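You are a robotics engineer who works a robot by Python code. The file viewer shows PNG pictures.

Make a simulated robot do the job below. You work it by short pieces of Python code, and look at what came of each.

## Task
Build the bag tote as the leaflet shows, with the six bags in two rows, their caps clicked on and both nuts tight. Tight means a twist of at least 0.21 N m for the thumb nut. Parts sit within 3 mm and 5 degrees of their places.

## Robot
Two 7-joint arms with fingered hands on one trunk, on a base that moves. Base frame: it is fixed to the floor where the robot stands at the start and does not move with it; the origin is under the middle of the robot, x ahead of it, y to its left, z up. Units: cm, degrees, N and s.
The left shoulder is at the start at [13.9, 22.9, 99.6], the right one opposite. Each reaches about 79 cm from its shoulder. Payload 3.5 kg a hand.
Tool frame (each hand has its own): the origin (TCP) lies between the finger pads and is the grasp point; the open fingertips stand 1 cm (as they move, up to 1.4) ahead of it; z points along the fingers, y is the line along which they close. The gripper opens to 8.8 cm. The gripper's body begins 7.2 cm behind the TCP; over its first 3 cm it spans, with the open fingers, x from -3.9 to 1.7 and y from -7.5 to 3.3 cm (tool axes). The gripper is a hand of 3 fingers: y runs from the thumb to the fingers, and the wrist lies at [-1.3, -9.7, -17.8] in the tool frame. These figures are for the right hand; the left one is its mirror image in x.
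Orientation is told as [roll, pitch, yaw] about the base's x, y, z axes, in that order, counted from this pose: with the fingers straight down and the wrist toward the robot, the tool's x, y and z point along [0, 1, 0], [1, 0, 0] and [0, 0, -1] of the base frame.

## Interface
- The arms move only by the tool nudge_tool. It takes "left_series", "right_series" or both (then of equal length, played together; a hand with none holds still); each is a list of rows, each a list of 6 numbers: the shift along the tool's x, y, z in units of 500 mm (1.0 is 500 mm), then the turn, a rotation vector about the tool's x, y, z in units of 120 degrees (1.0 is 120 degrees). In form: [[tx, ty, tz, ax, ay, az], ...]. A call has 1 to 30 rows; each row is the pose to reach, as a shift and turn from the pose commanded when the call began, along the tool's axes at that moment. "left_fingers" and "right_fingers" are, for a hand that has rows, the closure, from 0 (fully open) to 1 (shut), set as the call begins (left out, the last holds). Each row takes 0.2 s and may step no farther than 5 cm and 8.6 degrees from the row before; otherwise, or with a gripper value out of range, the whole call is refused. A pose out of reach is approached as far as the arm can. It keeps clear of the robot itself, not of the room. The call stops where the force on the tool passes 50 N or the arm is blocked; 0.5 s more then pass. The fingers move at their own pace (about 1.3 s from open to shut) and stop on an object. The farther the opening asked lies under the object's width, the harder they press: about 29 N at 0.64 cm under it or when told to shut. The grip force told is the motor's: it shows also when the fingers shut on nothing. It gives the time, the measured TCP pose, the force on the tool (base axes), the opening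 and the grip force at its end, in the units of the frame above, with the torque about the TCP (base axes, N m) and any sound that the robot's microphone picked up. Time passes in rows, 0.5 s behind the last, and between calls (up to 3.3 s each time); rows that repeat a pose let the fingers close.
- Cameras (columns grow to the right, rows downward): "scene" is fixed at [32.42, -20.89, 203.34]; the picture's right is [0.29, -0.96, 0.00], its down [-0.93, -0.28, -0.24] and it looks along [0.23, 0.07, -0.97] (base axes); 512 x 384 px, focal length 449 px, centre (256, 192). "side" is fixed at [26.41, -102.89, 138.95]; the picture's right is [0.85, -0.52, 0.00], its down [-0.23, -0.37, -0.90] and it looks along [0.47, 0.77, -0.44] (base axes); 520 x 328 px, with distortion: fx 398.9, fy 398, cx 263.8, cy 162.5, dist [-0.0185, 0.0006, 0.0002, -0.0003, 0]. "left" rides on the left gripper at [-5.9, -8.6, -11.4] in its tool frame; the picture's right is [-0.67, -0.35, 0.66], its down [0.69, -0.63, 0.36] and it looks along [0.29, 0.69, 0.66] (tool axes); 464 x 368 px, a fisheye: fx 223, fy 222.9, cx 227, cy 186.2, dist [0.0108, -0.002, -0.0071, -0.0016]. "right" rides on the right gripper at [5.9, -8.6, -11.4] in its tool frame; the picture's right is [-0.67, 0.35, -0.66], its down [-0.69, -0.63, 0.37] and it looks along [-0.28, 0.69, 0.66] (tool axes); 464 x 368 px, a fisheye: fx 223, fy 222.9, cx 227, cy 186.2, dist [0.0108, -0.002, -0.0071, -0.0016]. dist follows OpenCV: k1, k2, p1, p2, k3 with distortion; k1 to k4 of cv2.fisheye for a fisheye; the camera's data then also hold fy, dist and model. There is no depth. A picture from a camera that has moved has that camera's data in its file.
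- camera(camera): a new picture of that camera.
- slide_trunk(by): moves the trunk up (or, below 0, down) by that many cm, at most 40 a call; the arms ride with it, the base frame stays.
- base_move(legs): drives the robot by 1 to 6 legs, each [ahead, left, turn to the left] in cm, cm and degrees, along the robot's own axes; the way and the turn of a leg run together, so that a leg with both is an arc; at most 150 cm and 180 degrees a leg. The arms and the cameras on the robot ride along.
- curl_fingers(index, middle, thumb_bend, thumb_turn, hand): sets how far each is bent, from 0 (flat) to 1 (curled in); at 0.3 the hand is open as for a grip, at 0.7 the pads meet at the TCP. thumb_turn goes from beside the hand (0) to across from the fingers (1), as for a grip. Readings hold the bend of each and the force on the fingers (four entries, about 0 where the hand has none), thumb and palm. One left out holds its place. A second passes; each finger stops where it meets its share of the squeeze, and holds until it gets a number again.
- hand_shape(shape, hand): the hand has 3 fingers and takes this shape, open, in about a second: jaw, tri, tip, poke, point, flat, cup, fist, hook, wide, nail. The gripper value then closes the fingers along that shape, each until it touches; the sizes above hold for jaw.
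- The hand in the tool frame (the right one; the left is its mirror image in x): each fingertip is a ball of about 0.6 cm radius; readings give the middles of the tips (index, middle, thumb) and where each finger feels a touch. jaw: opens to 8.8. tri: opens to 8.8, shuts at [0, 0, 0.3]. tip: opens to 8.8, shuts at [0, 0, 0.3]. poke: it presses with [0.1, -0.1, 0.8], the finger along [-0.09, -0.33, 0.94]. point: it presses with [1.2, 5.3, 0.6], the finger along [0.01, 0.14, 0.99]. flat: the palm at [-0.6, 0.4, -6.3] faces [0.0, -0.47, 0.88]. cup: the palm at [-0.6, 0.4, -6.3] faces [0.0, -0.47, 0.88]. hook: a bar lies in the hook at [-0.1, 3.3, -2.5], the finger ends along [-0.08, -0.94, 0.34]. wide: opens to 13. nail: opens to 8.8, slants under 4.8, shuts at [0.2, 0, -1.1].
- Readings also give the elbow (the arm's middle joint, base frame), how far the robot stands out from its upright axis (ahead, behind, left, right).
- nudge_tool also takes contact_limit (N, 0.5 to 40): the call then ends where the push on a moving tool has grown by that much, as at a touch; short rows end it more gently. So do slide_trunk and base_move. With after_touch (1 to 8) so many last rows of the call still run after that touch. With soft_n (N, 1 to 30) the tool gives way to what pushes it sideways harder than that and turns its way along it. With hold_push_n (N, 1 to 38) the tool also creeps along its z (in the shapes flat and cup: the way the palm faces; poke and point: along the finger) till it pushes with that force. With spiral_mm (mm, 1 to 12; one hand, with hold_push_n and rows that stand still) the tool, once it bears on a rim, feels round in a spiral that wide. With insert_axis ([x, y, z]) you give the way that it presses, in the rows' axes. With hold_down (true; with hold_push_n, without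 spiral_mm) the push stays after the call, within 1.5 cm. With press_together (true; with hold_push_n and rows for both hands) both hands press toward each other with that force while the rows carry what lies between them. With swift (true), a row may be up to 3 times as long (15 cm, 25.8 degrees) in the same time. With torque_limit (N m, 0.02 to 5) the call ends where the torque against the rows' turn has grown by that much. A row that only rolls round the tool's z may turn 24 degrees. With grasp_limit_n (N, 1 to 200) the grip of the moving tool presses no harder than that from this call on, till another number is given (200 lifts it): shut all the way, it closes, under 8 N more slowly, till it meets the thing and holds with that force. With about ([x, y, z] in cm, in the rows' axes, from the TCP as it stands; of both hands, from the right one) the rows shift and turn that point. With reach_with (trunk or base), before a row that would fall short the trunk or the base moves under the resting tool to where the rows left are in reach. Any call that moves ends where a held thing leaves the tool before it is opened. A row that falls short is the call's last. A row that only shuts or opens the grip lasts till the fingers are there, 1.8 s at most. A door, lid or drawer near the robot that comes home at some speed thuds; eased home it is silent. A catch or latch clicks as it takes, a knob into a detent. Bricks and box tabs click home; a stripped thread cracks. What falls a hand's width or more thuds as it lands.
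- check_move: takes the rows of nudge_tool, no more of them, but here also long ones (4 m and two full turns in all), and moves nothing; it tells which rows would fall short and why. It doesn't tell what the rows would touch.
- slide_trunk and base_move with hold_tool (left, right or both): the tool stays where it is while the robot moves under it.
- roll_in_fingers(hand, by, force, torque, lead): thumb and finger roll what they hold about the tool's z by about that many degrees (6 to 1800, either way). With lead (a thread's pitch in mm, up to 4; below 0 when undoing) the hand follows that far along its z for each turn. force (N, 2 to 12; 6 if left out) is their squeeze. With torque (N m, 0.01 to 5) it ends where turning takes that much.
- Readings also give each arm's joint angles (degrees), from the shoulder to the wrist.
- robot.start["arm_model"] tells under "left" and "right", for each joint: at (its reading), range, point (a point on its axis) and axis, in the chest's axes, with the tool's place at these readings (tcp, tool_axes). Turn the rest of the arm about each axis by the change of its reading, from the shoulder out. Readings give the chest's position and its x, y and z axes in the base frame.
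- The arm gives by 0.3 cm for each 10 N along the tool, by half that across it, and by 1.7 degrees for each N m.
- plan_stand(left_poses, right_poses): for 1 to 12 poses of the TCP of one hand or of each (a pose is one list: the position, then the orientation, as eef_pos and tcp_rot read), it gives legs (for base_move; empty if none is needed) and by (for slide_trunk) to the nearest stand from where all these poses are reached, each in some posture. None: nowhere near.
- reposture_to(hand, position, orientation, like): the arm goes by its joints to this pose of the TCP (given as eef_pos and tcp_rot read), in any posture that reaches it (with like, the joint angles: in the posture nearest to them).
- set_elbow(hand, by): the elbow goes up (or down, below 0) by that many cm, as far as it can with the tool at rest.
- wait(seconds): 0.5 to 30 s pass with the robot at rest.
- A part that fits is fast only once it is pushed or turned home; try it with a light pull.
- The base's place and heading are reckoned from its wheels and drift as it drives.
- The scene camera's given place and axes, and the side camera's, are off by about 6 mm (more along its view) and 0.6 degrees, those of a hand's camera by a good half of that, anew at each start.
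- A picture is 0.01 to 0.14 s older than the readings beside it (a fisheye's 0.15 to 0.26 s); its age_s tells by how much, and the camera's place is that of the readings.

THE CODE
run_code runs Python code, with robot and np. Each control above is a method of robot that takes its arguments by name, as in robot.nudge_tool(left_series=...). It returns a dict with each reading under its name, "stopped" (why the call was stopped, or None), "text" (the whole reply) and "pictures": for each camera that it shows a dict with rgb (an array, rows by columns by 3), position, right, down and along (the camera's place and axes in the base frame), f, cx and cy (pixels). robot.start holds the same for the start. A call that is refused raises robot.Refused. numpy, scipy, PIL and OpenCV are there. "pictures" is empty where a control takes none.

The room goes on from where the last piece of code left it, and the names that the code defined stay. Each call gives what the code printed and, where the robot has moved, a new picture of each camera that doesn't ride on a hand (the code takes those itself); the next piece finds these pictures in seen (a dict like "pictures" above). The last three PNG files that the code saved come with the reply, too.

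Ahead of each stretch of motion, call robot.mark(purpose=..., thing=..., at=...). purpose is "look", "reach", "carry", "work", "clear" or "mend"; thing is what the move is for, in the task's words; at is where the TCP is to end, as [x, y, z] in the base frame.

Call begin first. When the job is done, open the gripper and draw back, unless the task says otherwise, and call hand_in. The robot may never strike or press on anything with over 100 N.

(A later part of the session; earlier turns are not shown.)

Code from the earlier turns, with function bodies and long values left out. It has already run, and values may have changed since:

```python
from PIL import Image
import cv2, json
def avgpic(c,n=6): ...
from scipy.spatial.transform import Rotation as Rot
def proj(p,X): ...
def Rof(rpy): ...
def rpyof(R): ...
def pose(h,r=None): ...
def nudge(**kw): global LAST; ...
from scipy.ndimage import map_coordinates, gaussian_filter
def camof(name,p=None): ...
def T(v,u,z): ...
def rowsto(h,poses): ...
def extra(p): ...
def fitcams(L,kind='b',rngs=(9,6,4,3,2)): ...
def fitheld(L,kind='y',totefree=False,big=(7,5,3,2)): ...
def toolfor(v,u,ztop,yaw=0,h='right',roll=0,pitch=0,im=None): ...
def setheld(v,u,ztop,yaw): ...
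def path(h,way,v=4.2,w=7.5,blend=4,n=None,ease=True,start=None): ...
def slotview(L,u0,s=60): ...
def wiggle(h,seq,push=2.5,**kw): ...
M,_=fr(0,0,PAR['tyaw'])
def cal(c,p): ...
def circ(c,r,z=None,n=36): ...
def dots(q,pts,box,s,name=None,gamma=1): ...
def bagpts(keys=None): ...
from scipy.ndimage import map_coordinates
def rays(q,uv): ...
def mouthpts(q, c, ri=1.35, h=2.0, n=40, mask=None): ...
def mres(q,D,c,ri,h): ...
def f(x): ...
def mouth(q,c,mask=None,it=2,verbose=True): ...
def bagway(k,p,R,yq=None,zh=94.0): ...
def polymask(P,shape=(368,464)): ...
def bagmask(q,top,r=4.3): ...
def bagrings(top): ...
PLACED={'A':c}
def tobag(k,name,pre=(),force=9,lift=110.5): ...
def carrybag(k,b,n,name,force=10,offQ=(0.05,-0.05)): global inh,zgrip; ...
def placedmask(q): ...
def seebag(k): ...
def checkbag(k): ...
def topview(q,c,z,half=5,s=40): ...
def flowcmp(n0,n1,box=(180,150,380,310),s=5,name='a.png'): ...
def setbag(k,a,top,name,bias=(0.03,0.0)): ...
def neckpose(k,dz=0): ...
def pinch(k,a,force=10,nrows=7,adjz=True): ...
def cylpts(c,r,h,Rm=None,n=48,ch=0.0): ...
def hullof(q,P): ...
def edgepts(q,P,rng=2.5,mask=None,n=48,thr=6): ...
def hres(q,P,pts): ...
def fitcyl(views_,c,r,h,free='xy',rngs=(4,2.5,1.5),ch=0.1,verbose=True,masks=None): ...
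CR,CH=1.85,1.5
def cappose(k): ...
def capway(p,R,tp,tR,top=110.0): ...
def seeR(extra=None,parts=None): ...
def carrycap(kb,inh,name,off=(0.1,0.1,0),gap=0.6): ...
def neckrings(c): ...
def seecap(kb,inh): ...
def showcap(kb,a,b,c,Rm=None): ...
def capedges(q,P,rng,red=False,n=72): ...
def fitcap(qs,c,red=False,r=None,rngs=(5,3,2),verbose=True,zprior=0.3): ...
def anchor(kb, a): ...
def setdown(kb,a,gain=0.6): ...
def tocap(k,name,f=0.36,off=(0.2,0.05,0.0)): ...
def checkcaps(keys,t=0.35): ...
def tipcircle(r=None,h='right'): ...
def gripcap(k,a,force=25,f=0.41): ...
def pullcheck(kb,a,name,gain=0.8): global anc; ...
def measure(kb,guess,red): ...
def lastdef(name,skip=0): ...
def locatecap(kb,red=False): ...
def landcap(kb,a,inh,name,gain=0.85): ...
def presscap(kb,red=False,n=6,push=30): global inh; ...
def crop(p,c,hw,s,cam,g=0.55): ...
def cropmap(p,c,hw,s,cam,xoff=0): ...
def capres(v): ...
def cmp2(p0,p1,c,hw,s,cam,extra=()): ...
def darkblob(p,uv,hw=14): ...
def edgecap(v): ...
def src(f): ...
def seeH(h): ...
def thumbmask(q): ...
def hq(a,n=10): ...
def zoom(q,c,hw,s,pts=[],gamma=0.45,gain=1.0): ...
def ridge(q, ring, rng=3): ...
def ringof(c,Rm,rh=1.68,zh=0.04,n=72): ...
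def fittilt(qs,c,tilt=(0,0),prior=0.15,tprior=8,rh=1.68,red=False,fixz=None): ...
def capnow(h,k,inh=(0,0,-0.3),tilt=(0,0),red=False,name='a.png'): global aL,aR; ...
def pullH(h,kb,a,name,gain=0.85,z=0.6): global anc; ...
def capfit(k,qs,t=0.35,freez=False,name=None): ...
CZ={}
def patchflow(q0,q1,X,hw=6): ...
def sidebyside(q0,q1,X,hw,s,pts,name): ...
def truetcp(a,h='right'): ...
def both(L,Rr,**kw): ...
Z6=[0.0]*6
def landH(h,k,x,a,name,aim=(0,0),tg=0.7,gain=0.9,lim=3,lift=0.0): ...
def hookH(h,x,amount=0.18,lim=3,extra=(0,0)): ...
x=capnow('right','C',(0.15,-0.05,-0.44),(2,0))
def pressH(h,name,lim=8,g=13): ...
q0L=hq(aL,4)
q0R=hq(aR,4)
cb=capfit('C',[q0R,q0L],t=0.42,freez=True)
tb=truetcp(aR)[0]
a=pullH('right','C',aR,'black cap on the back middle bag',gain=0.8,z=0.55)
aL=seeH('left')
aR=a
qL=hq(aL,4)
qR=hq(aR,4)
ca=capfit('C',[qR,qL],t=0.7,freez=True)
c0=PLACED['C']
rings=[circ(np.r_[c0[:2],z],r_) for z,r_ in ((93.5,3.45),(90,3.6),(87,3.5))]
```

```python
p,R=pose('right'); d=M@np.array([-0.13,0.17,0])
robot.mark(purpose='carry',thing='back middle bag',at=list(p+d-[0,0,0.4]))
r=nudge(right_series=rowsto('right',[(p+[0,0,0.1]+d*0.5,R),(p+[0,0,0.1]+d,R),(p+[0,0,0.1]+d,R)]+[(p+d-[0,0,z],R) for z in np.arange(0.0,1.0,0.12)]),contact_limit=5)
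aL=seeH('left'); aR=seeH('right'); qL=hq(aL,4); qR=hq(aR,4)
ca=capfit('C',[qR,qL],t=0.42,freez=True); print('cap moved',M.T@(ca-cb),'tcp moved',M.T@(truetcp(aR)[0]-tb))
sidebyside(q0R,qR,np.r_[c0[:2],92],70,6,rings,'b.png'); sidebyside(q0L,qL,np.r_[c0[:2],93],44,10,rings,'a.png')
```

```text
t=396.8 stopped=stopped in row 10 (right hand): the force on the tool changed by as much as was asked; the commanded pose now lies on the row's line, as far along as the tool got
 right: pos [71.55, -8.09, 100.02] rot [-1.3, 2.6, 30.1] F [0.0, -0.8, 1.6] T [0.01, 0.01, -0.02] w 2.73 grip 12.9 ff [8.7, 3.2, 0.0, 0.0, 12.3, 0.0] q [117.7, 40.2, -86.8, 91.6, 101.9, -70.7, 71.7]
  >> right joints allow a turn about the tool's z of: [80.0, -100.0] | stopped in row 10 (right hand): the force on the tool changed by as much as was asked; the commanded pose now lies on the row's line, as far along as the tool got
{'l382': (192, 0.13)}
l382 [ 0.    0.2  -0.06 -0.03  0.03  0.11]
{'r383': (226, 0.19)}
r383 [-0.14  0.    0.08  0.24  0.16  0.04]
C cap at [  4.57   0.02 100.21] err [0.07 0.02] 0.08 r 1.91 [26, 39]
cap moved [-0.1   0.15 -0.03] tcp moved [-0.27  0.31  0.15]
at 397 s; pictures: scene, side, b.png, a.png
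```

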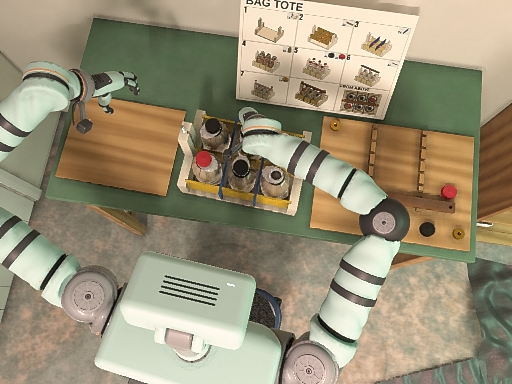

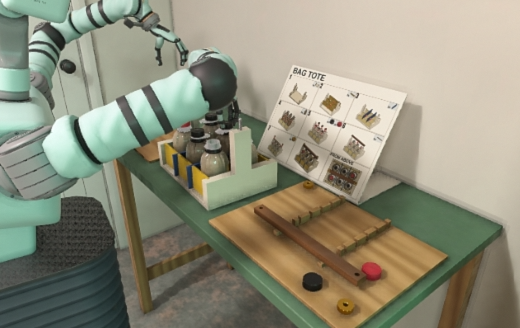

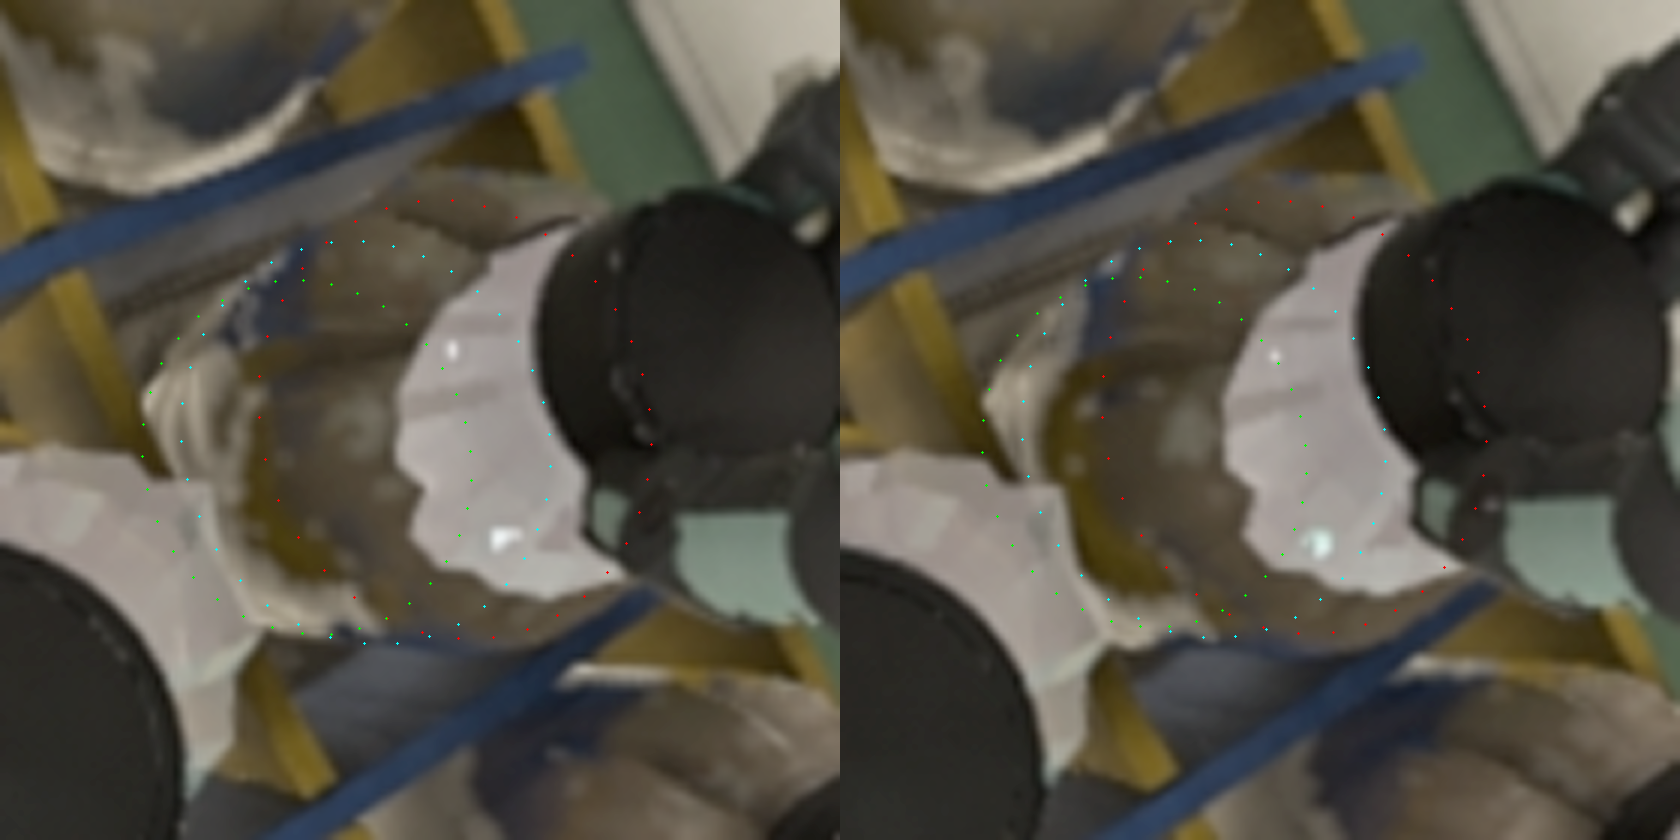

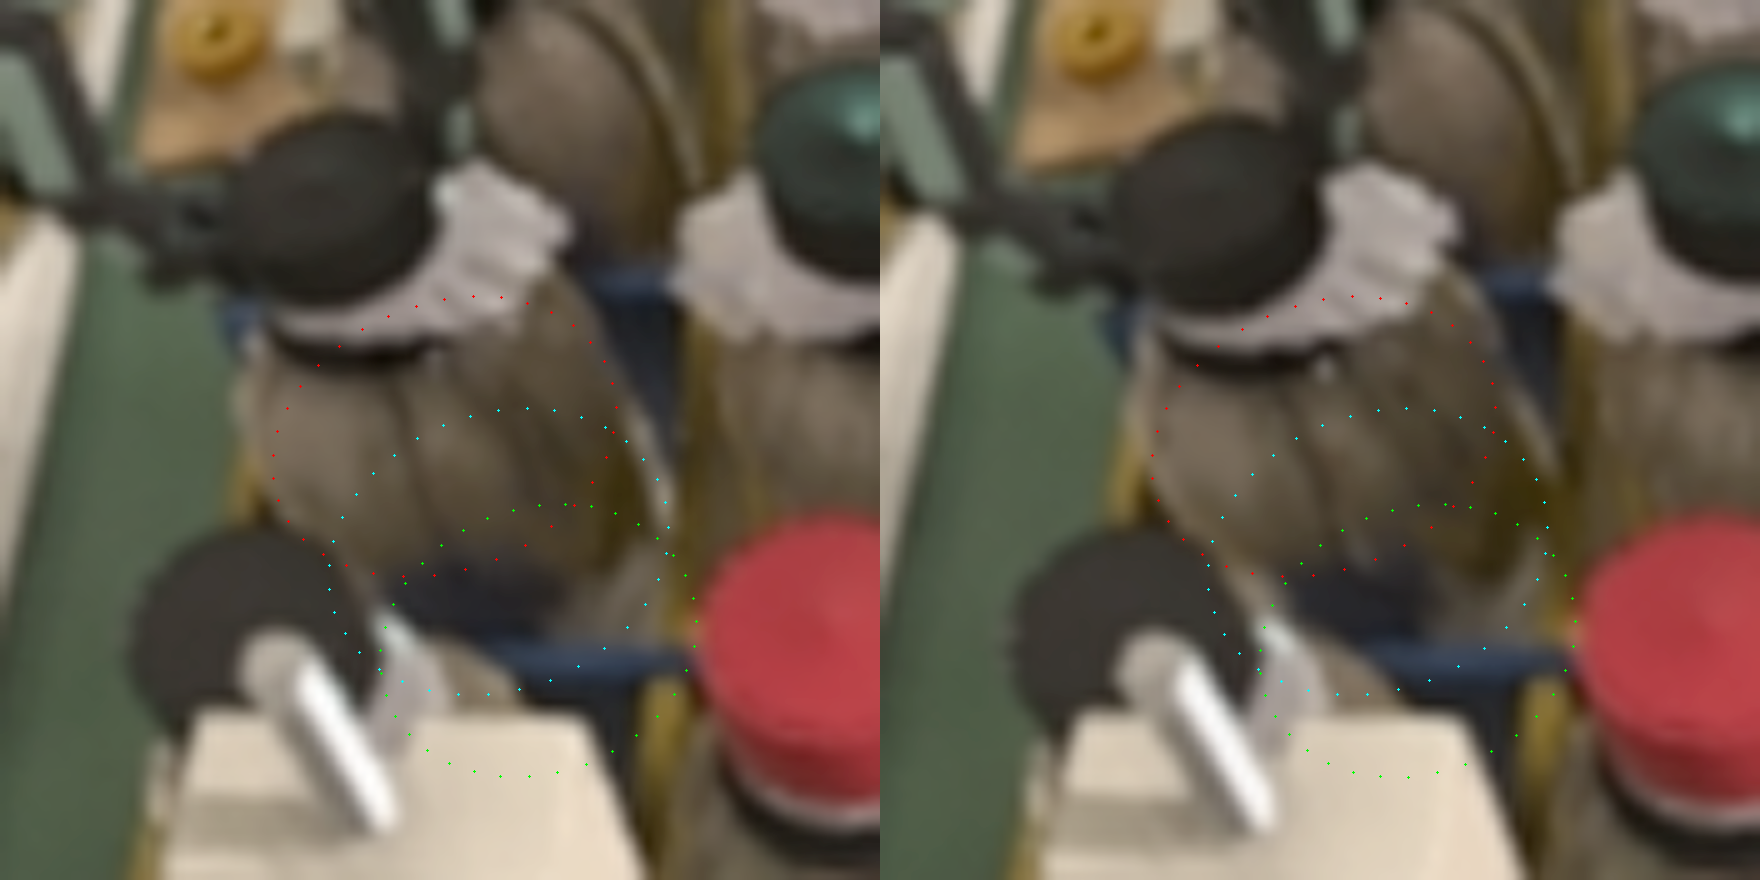

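```python
robot.mark(purpose='clear',thing='back middle bag',at=list(pose('right')[0]))
r=nudge(right_series=[Z6],right_fingers=0.36)
aL=seeH('left'); aR=seeH('right'); qL=hq(aL,5); qR=hq(aR,5); sc=cal('scene',avgpic('scene',6))
PLACED['C']=T(4.55,-0.1,99.84); ca=capfit('C',[qR,qL],t=0.42,freez=True); capfit('C',[qR,qL],t=0.42); print('cap moved',M.T@(ca-cb))
for k in 'FED': capfit(k,[sc,qL,qR] if k!='F' else [sc,qL],t=0.42)
sidebyside(q0R,qR,np.r_[c0[:2],92],70,6,rings,'b.png'); sidebyside(q0L,qL,np.r_[c0[:2],93],44,10,rings,'a.png')
```

```text
t=398.4 stopped=None
 right: pos [71.41, -8.05, 100.05] rot [-1.4, 2.7, 30.1] F [0.9, -0.1, 0.2] T [0.01, 0.0, 0.01] w 5.57 grip 0.0 ff [0.0, 0.1, 0.1, 0.0, 0.0, 0.0] q [117.7, 40.2, -86.8, 91.7, 101.8, -70.6, 71.7]
  >> right joints allow a turn about the tool's z of: [80.0, -100.0]
{'l384': (193, 0.15)}
l384 [-0.02  0.2  -0.1  -0.02  0.02  0.11]
{'r385': (224, 0.19)}
r385 [-0.16  0.1   0.07  0.15  0.11  0.08]
C cap at [  4.27  -0.41 100.29] err [-0.23 -0.41] 0.47 r 1.88 [36, 43]
C cap at [  4.3   -0.43 100.26] err [-0.2  -0.43] 0.47 r 1.88 [37, 44]
cap moved [-0.41 -0.28  0.05]
F cap at [ -4.41   9.23 100.26] err [0.09 0.23] 0.25 r 1.86 [50, 24]
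E cap at [  4.33   9.06 100.26] err [-0.17  0.06] 0.18 r 1.86 [37, 16, 59]
D cap at [ -4.62  -0.02 100.26] err [-0.12 -0.02] 0.12 r 1.84 [37, 40, 36]
at 398 s; pictures: scene, side, b.png, a.png
```

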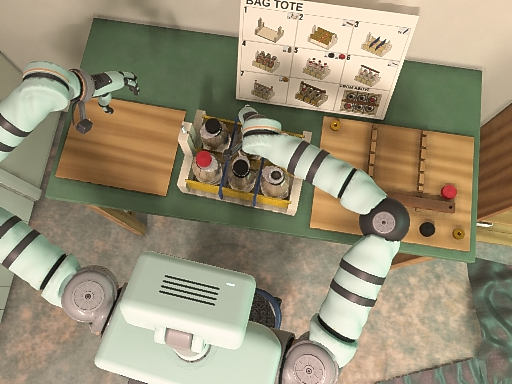

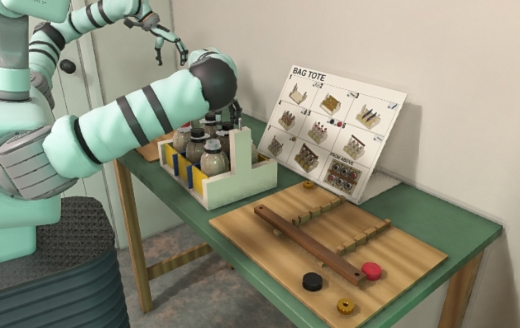

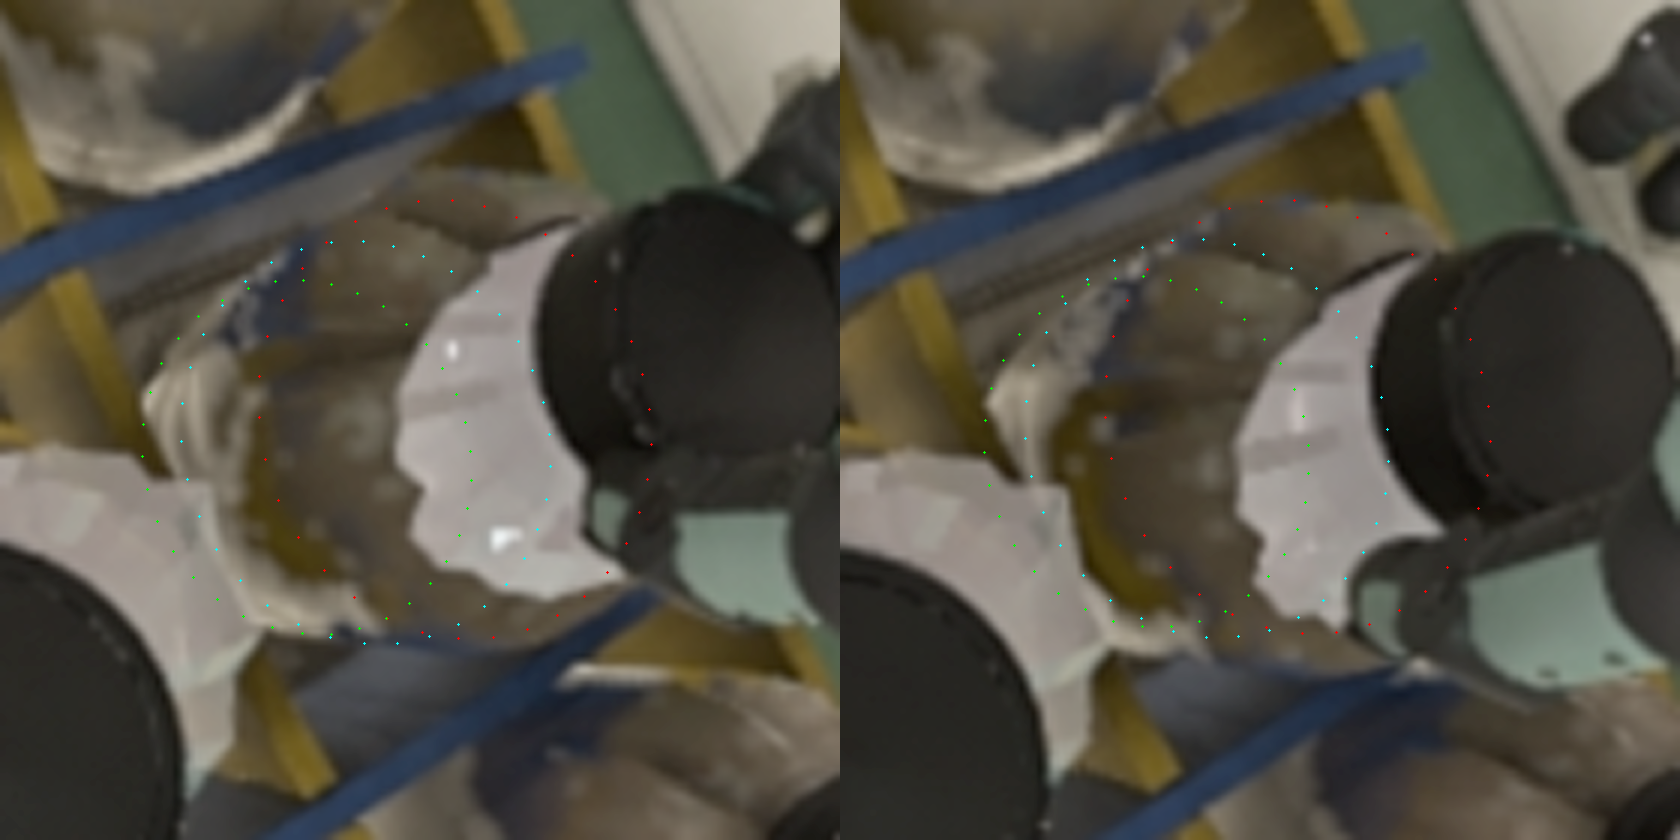

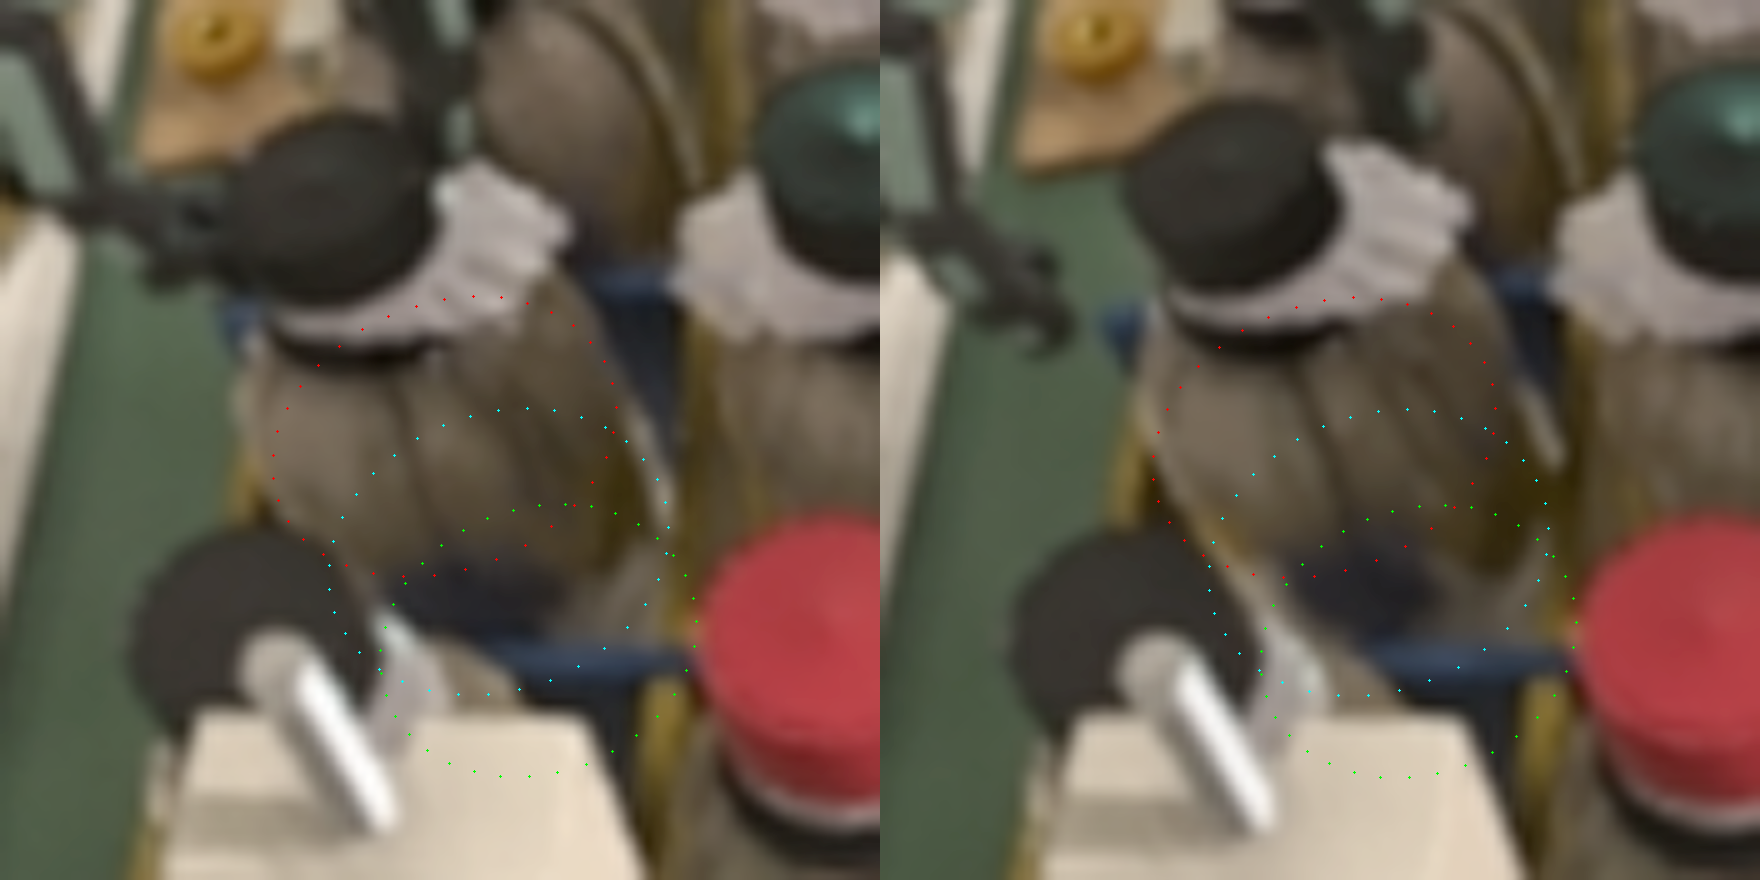

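```python
def ortho(q,c,z,hw=5.0,res=0.04):
    g=np.arange(-hw,hw,res); V,U=np.meshgrid(-g,-g,indexing='ij'); X=np.r_[c[:2],z]+np.stack([V,U,0*V],-1).reshape(-1,3)@M.T
    P=proj(q,X); im=np.stack([map_coordinates(q['rgb'][...,i].astype(float),[P[:,1],P[:,0]],order=3,mode='nearest') for i in range(3)],-1).reshape(len(g),len(g),3)
    return np.clip(im,0,255),V,U
def footshift(q0,q1,c,dz=0.0,z=87.5,name=None,half=55,rr=(3.0,4.3),guess=(0,0)):
    A,V,U=ortho(q0,c,z); cam=M.T@(q0['position']-np.r_[c[:2],z]); ang=np.degrees(np.arccos(np.clip((V*cam[0]+U*cam[1])/np.hypot(V,U+1e-9)/np.hypot(*cam[:2]),-1,1)))
    def bad(A):
        b=(A[...,2]<0.62*A[...,0])|(A[...,2]>A[...,0]*1.05)
        return cv2.dilate(b.astype(np.uint8),np.ones((9,9)))>0
    B,_,_=ortho(q1,c,z+dz); m=(np.hypot(V,U)>rr[0])&(np.hypot(V,U)<rr[1])&(ang<half)&~bad(A)&~bad(B)
    X=np.r_[c[:2],z]+np.stack([V,U,0*V],-1).reshape(-1,3)@M.T; P=np.round(proj(q0,X)).astype(int); oth=np.zeros(q0['rgb'].shape[:2],bool)
    for k_,c_ in PLACED.items():
        if np.linalg.norm(c_[:2]-c[:2])>3:
            cv2.fillConvexPoly(mm:=np.zeros(oth.shape,np.uint8),cv2.convexHull(np.round(proj(q0,np.vstack([circ(c_,2.0,100.3),circ(c_,3.9,98.0),circ(c_,3.6,93)]))).astype(np.int32)),1); oth|=mm>0
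    m&=~oth[np.clip(P[:,1],0,367),np.clip(P[:,0],0,463)].reshape(m.shape)
    hp=lambda A:(lambda g:g-gaussian_filter(g,10))(gaussian_filter(np.log(A.mean(2)+10),1.5)); a=hp(A); b=hp(B); yy,xx=np.where(m); sc_={}
    for i in range(-22,23):
        for j in range(-22,23):
            bb=b[np.clip(yy+i,0,249),np.clip(xx+j,0,249)]; sc_[i,j]=np.corrcoef(a[yy,xx],bb)[0,1]
    (i,j),best=max(sc_.items(),key=lambda t:t[1]); s=np.array([-i,-j])*0.04; print('foot shift v,u',s,'corr',round(best,2),'n',m.sum())
    if name:
        ed=cv2.morphologyEx(m.astype(np.uint8),cv2.MORPH_GRADIENT,np.ones((2,2)))>0; A2=A.copy(); A2[ed]=[255,0,0]; B2=np.roll(B,(-i,-j),(0,1)); B2[ed]=[255,0,0]
        Image.fromarray(((np.hstack([A2,B2])/255)**0.75*255).astype(np.uint8)).resize((1750,875),Image.BICUBIC).save(name)
    return s
footshift(q0R,qR,c0,name='a.png'); footshift(q0R,camof('r383'),c0,name='b.png'); footshift(q0R,camof('r380'),c0,dz=0.15)
cF=T(-4.5,9.3,0)
for n_,dz in (('l364',0.25),('l366',0.35),('l368',0),('l370',0)): footshift(camof('l362'),camof(n_),cF,dz=dz,name='c.png')
```

```text
foot shift v,u [-0.04 -0.16] corr 0.92 n 985
foot shift v,u [ 0.   -0.08] corr 0.95 n 1032
foot shift v,u [-0.04 -0.04] corr 0.94 n 1054
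foot shift v,u [0.04 0.04] corr 0.96 n 1694
foot shift v,u [-0.04 -0.16] corr 0.83 n 1746
foot shift v,u [0.12 0.44] corr 0.6 n 1685
foot shift v,u [ 0.12 -0.12] corr 0.86 n 1680
at 398 s; pictures: a.png, b.png, c.png
```

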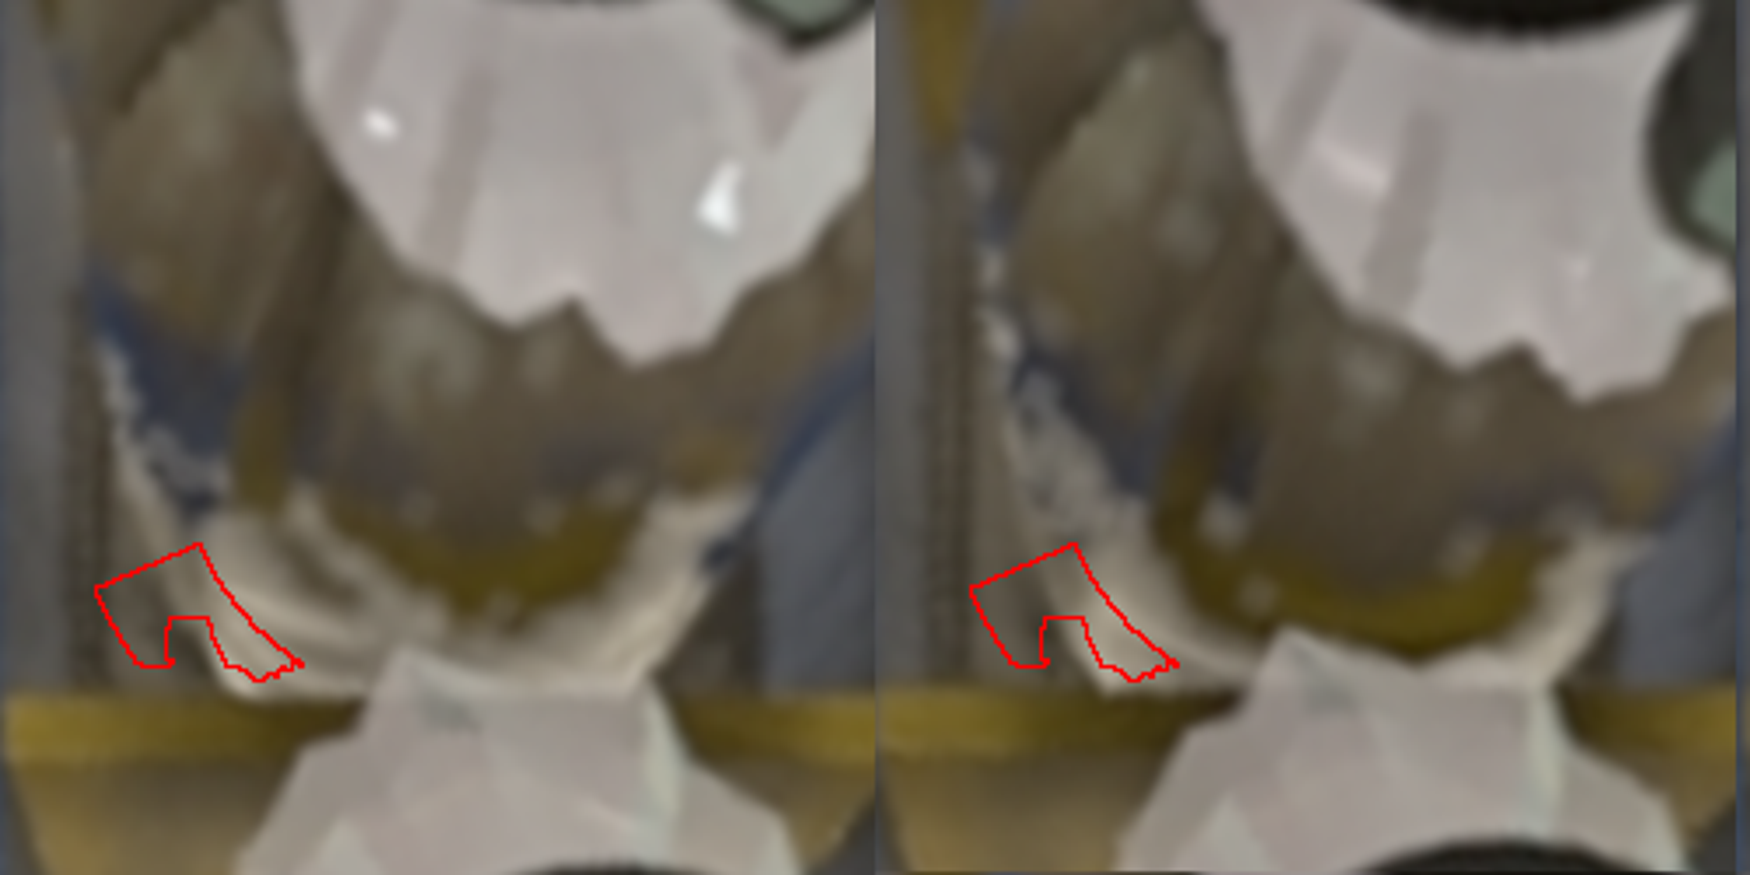

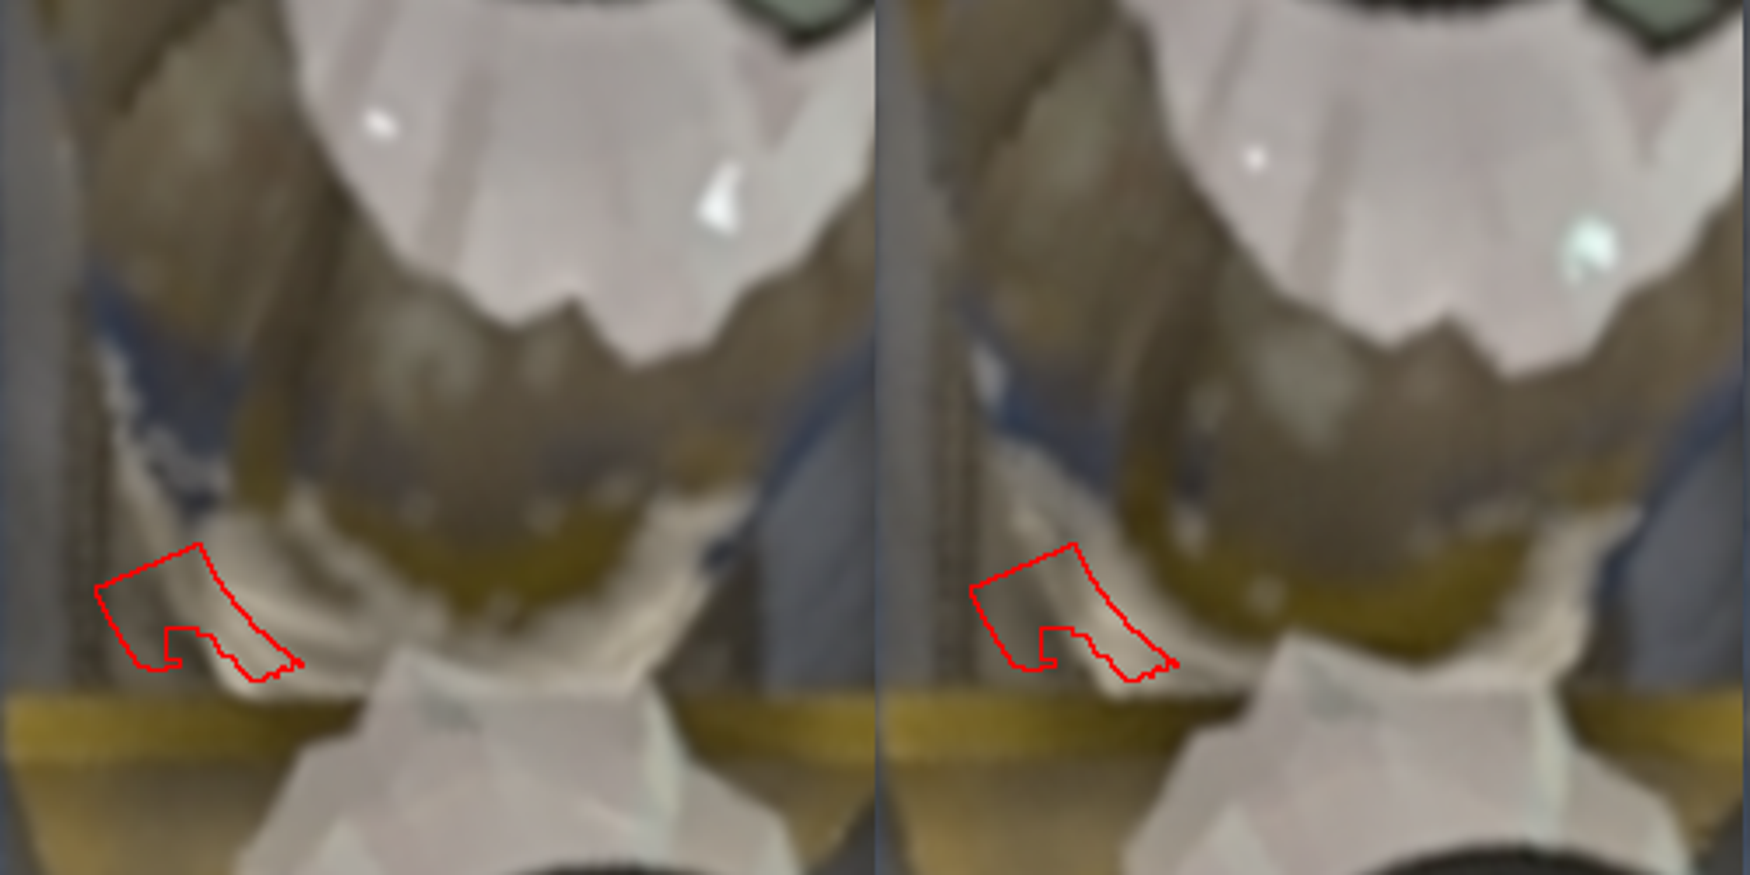

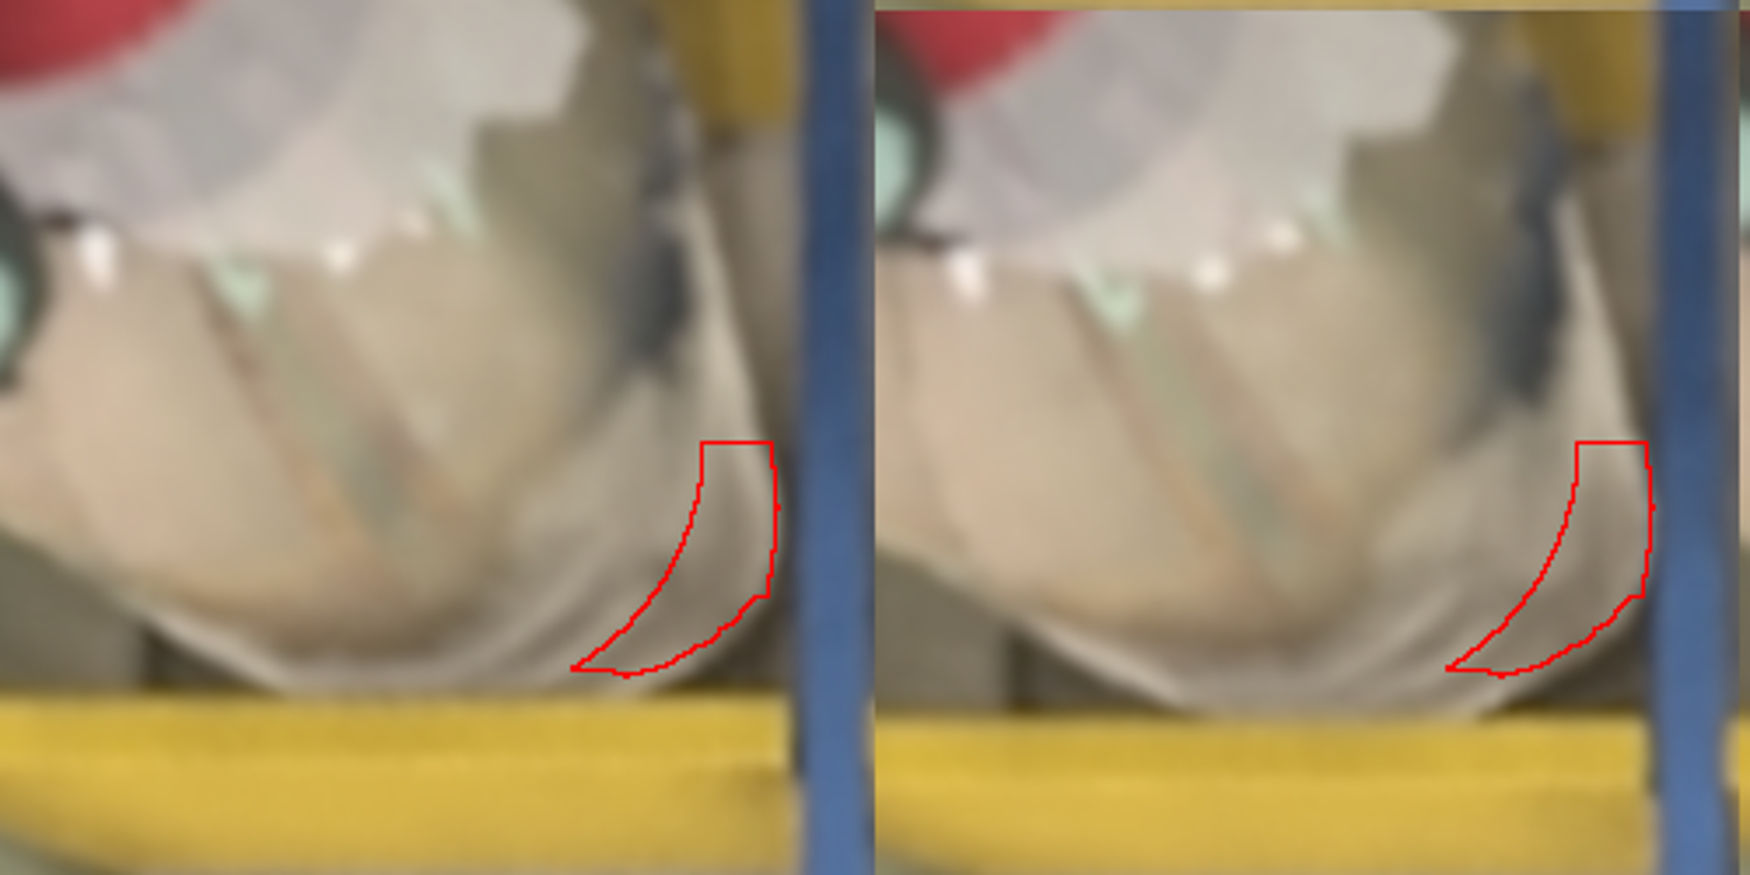

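```python
CZ['C']=T(4.31,-0.43,100.28); PLACED['C']=np.r_[CZ['C'][:2],99.84]; q0L,q0R,cb=qL,qR,ca
p,R=pose('right'); pt,Rt=truetcp(aR); Rl=Rof([0,0,30]); g=np.r_[CZ['C'][:2],100.0]-Rl@[0.0,-0.05,0]; print(M.T@(g-pt))
p1=p+(g-pt)*0.9; R1=Rl@Rt.T@R; d=M@np.array([0.16,0.36,0]); z=0.65
robot.mark(purpose='mend',thing='back middle bag, to centre it',at=list(p1+d))
r=nudge(right_series=rowsto('right',[(p1,R1),(p1,R1)]))
aR=seeH('right'); pt,Rt=truetcp(aR); print('in tool',Rt.T@(CZ['C']-pt),rpyof(Rt)); q0R=hq(aR,4)
p1,R1=pose('right')
r=nudge(right_series=rowsto('right',[(p1,R1)]*8+[(p1+[0,0,z*0.5],R1),(p1+[0,0,z],R1),(p1+[0,0,z]+d*0.5,R1),(p1+[0,0,z]+d,R1),(p1+[0,0,z]+d,R1)]),right_fingers=1.0,grasp_limit_n=12)
aL=seeH('left'); aR=seeH('right'); qL=hq(aL,4); qR=hq(aR,4)
PLACED['C']=T(4.5,0,99.84); ca=capfit('C',[qR,qL],t=0.85,freez=True); print('cap moved',M.T@(ca-cb),'tcp moved',M.T@(truetcp(aR)[0]-pt))
def orthopair(q0,q1,c,d,z,name,hw=5.0):
    # the second picture is laid on a plane that has moved by d: no jump left means the bag moved by d there
    A,_,_=ortho(q0,c,z,hw); B,_,_=ortho(q1,c+d,z+d[2],hw); ims=[]
    for I in (A,B):
        I=cv2.resize(((I/255)**0.75*255).astype(np.uint8),(875,875),interpolation=cv2.INTER_CUBIC)
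        for i in range(0,875,50):
            for j in range(0,875,50): cv2.circle(I,(i,j),1,(255,0,0),-1)
        ims.append(I)
    Image.fromarray(np.hstack(ims)).save(name)
dd=ca-cb; orthopair(q0R,qR,CZ['C'],dd,88.5,'b.png'); orthopair(q0L,qL,CZ['C'],dd,91,'a.png',hw=6)
```

```text
[-0.07 -0.47  0.06]
t=399.2 stopped=None
 right: pos [71.44, -8.43, 99.95] rot [-0.1, 0.5, 29.8] F [-0.7, -0.3, 0.4] T [0.0, -0.01, 0.01] w 5.56 grip 0.2 ff [0.0, 0.1, 0.0, 0.0, 0.0, 0.0] q [116.8, 42.2, -86.5, 94.5, 98.7, -68.5, 73.6]
  >> right joints allow a turn about the tool's z of: [90.0, -110.0]
{'r386': (218, 0.23)}
r386 [0.03 0.06 0.05 0.16 0.16 0.06]
in tool [-0.07 -0.02 -0.31] [-0.12  0.44 29.82]
t=403.1 stopped=None
 right: pos [71.52, -8.04, 100.84] rot [-0.1, 0.6, 29.8] F [0.3, 0.3, -2.6] T [-0.03, 0.01, 0.0] w 2.84 grip 12.3 ff [8.0, 3.6, 0.0, 0.0, 11.1, 0.0] q [117.5, 41.7, -86.1, 93.3, 100.0, -69.1, 72.9]
  >> right joints allow a turn about the tool's z of: [80.0, -100.0]
{'l387': (203, 0.17)}
l387 [-0.01  0.21 -0.07 -0.03  0.01  0.1 ]
{'r388': (225, 0.21)}
r388 [-0.07  0.07  0.02  0.14  0.15  0.05]
C cap at [  4.51  -0.07 100.91] err [ 0.01 -0.07] 0.07 r 1.87 [40, 41]
cap moved [0.24 0.35 0.62] tcp moved [0.22 0.32 0.68]
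at 403 s; pictures: scene, side, b.png, a.png
```

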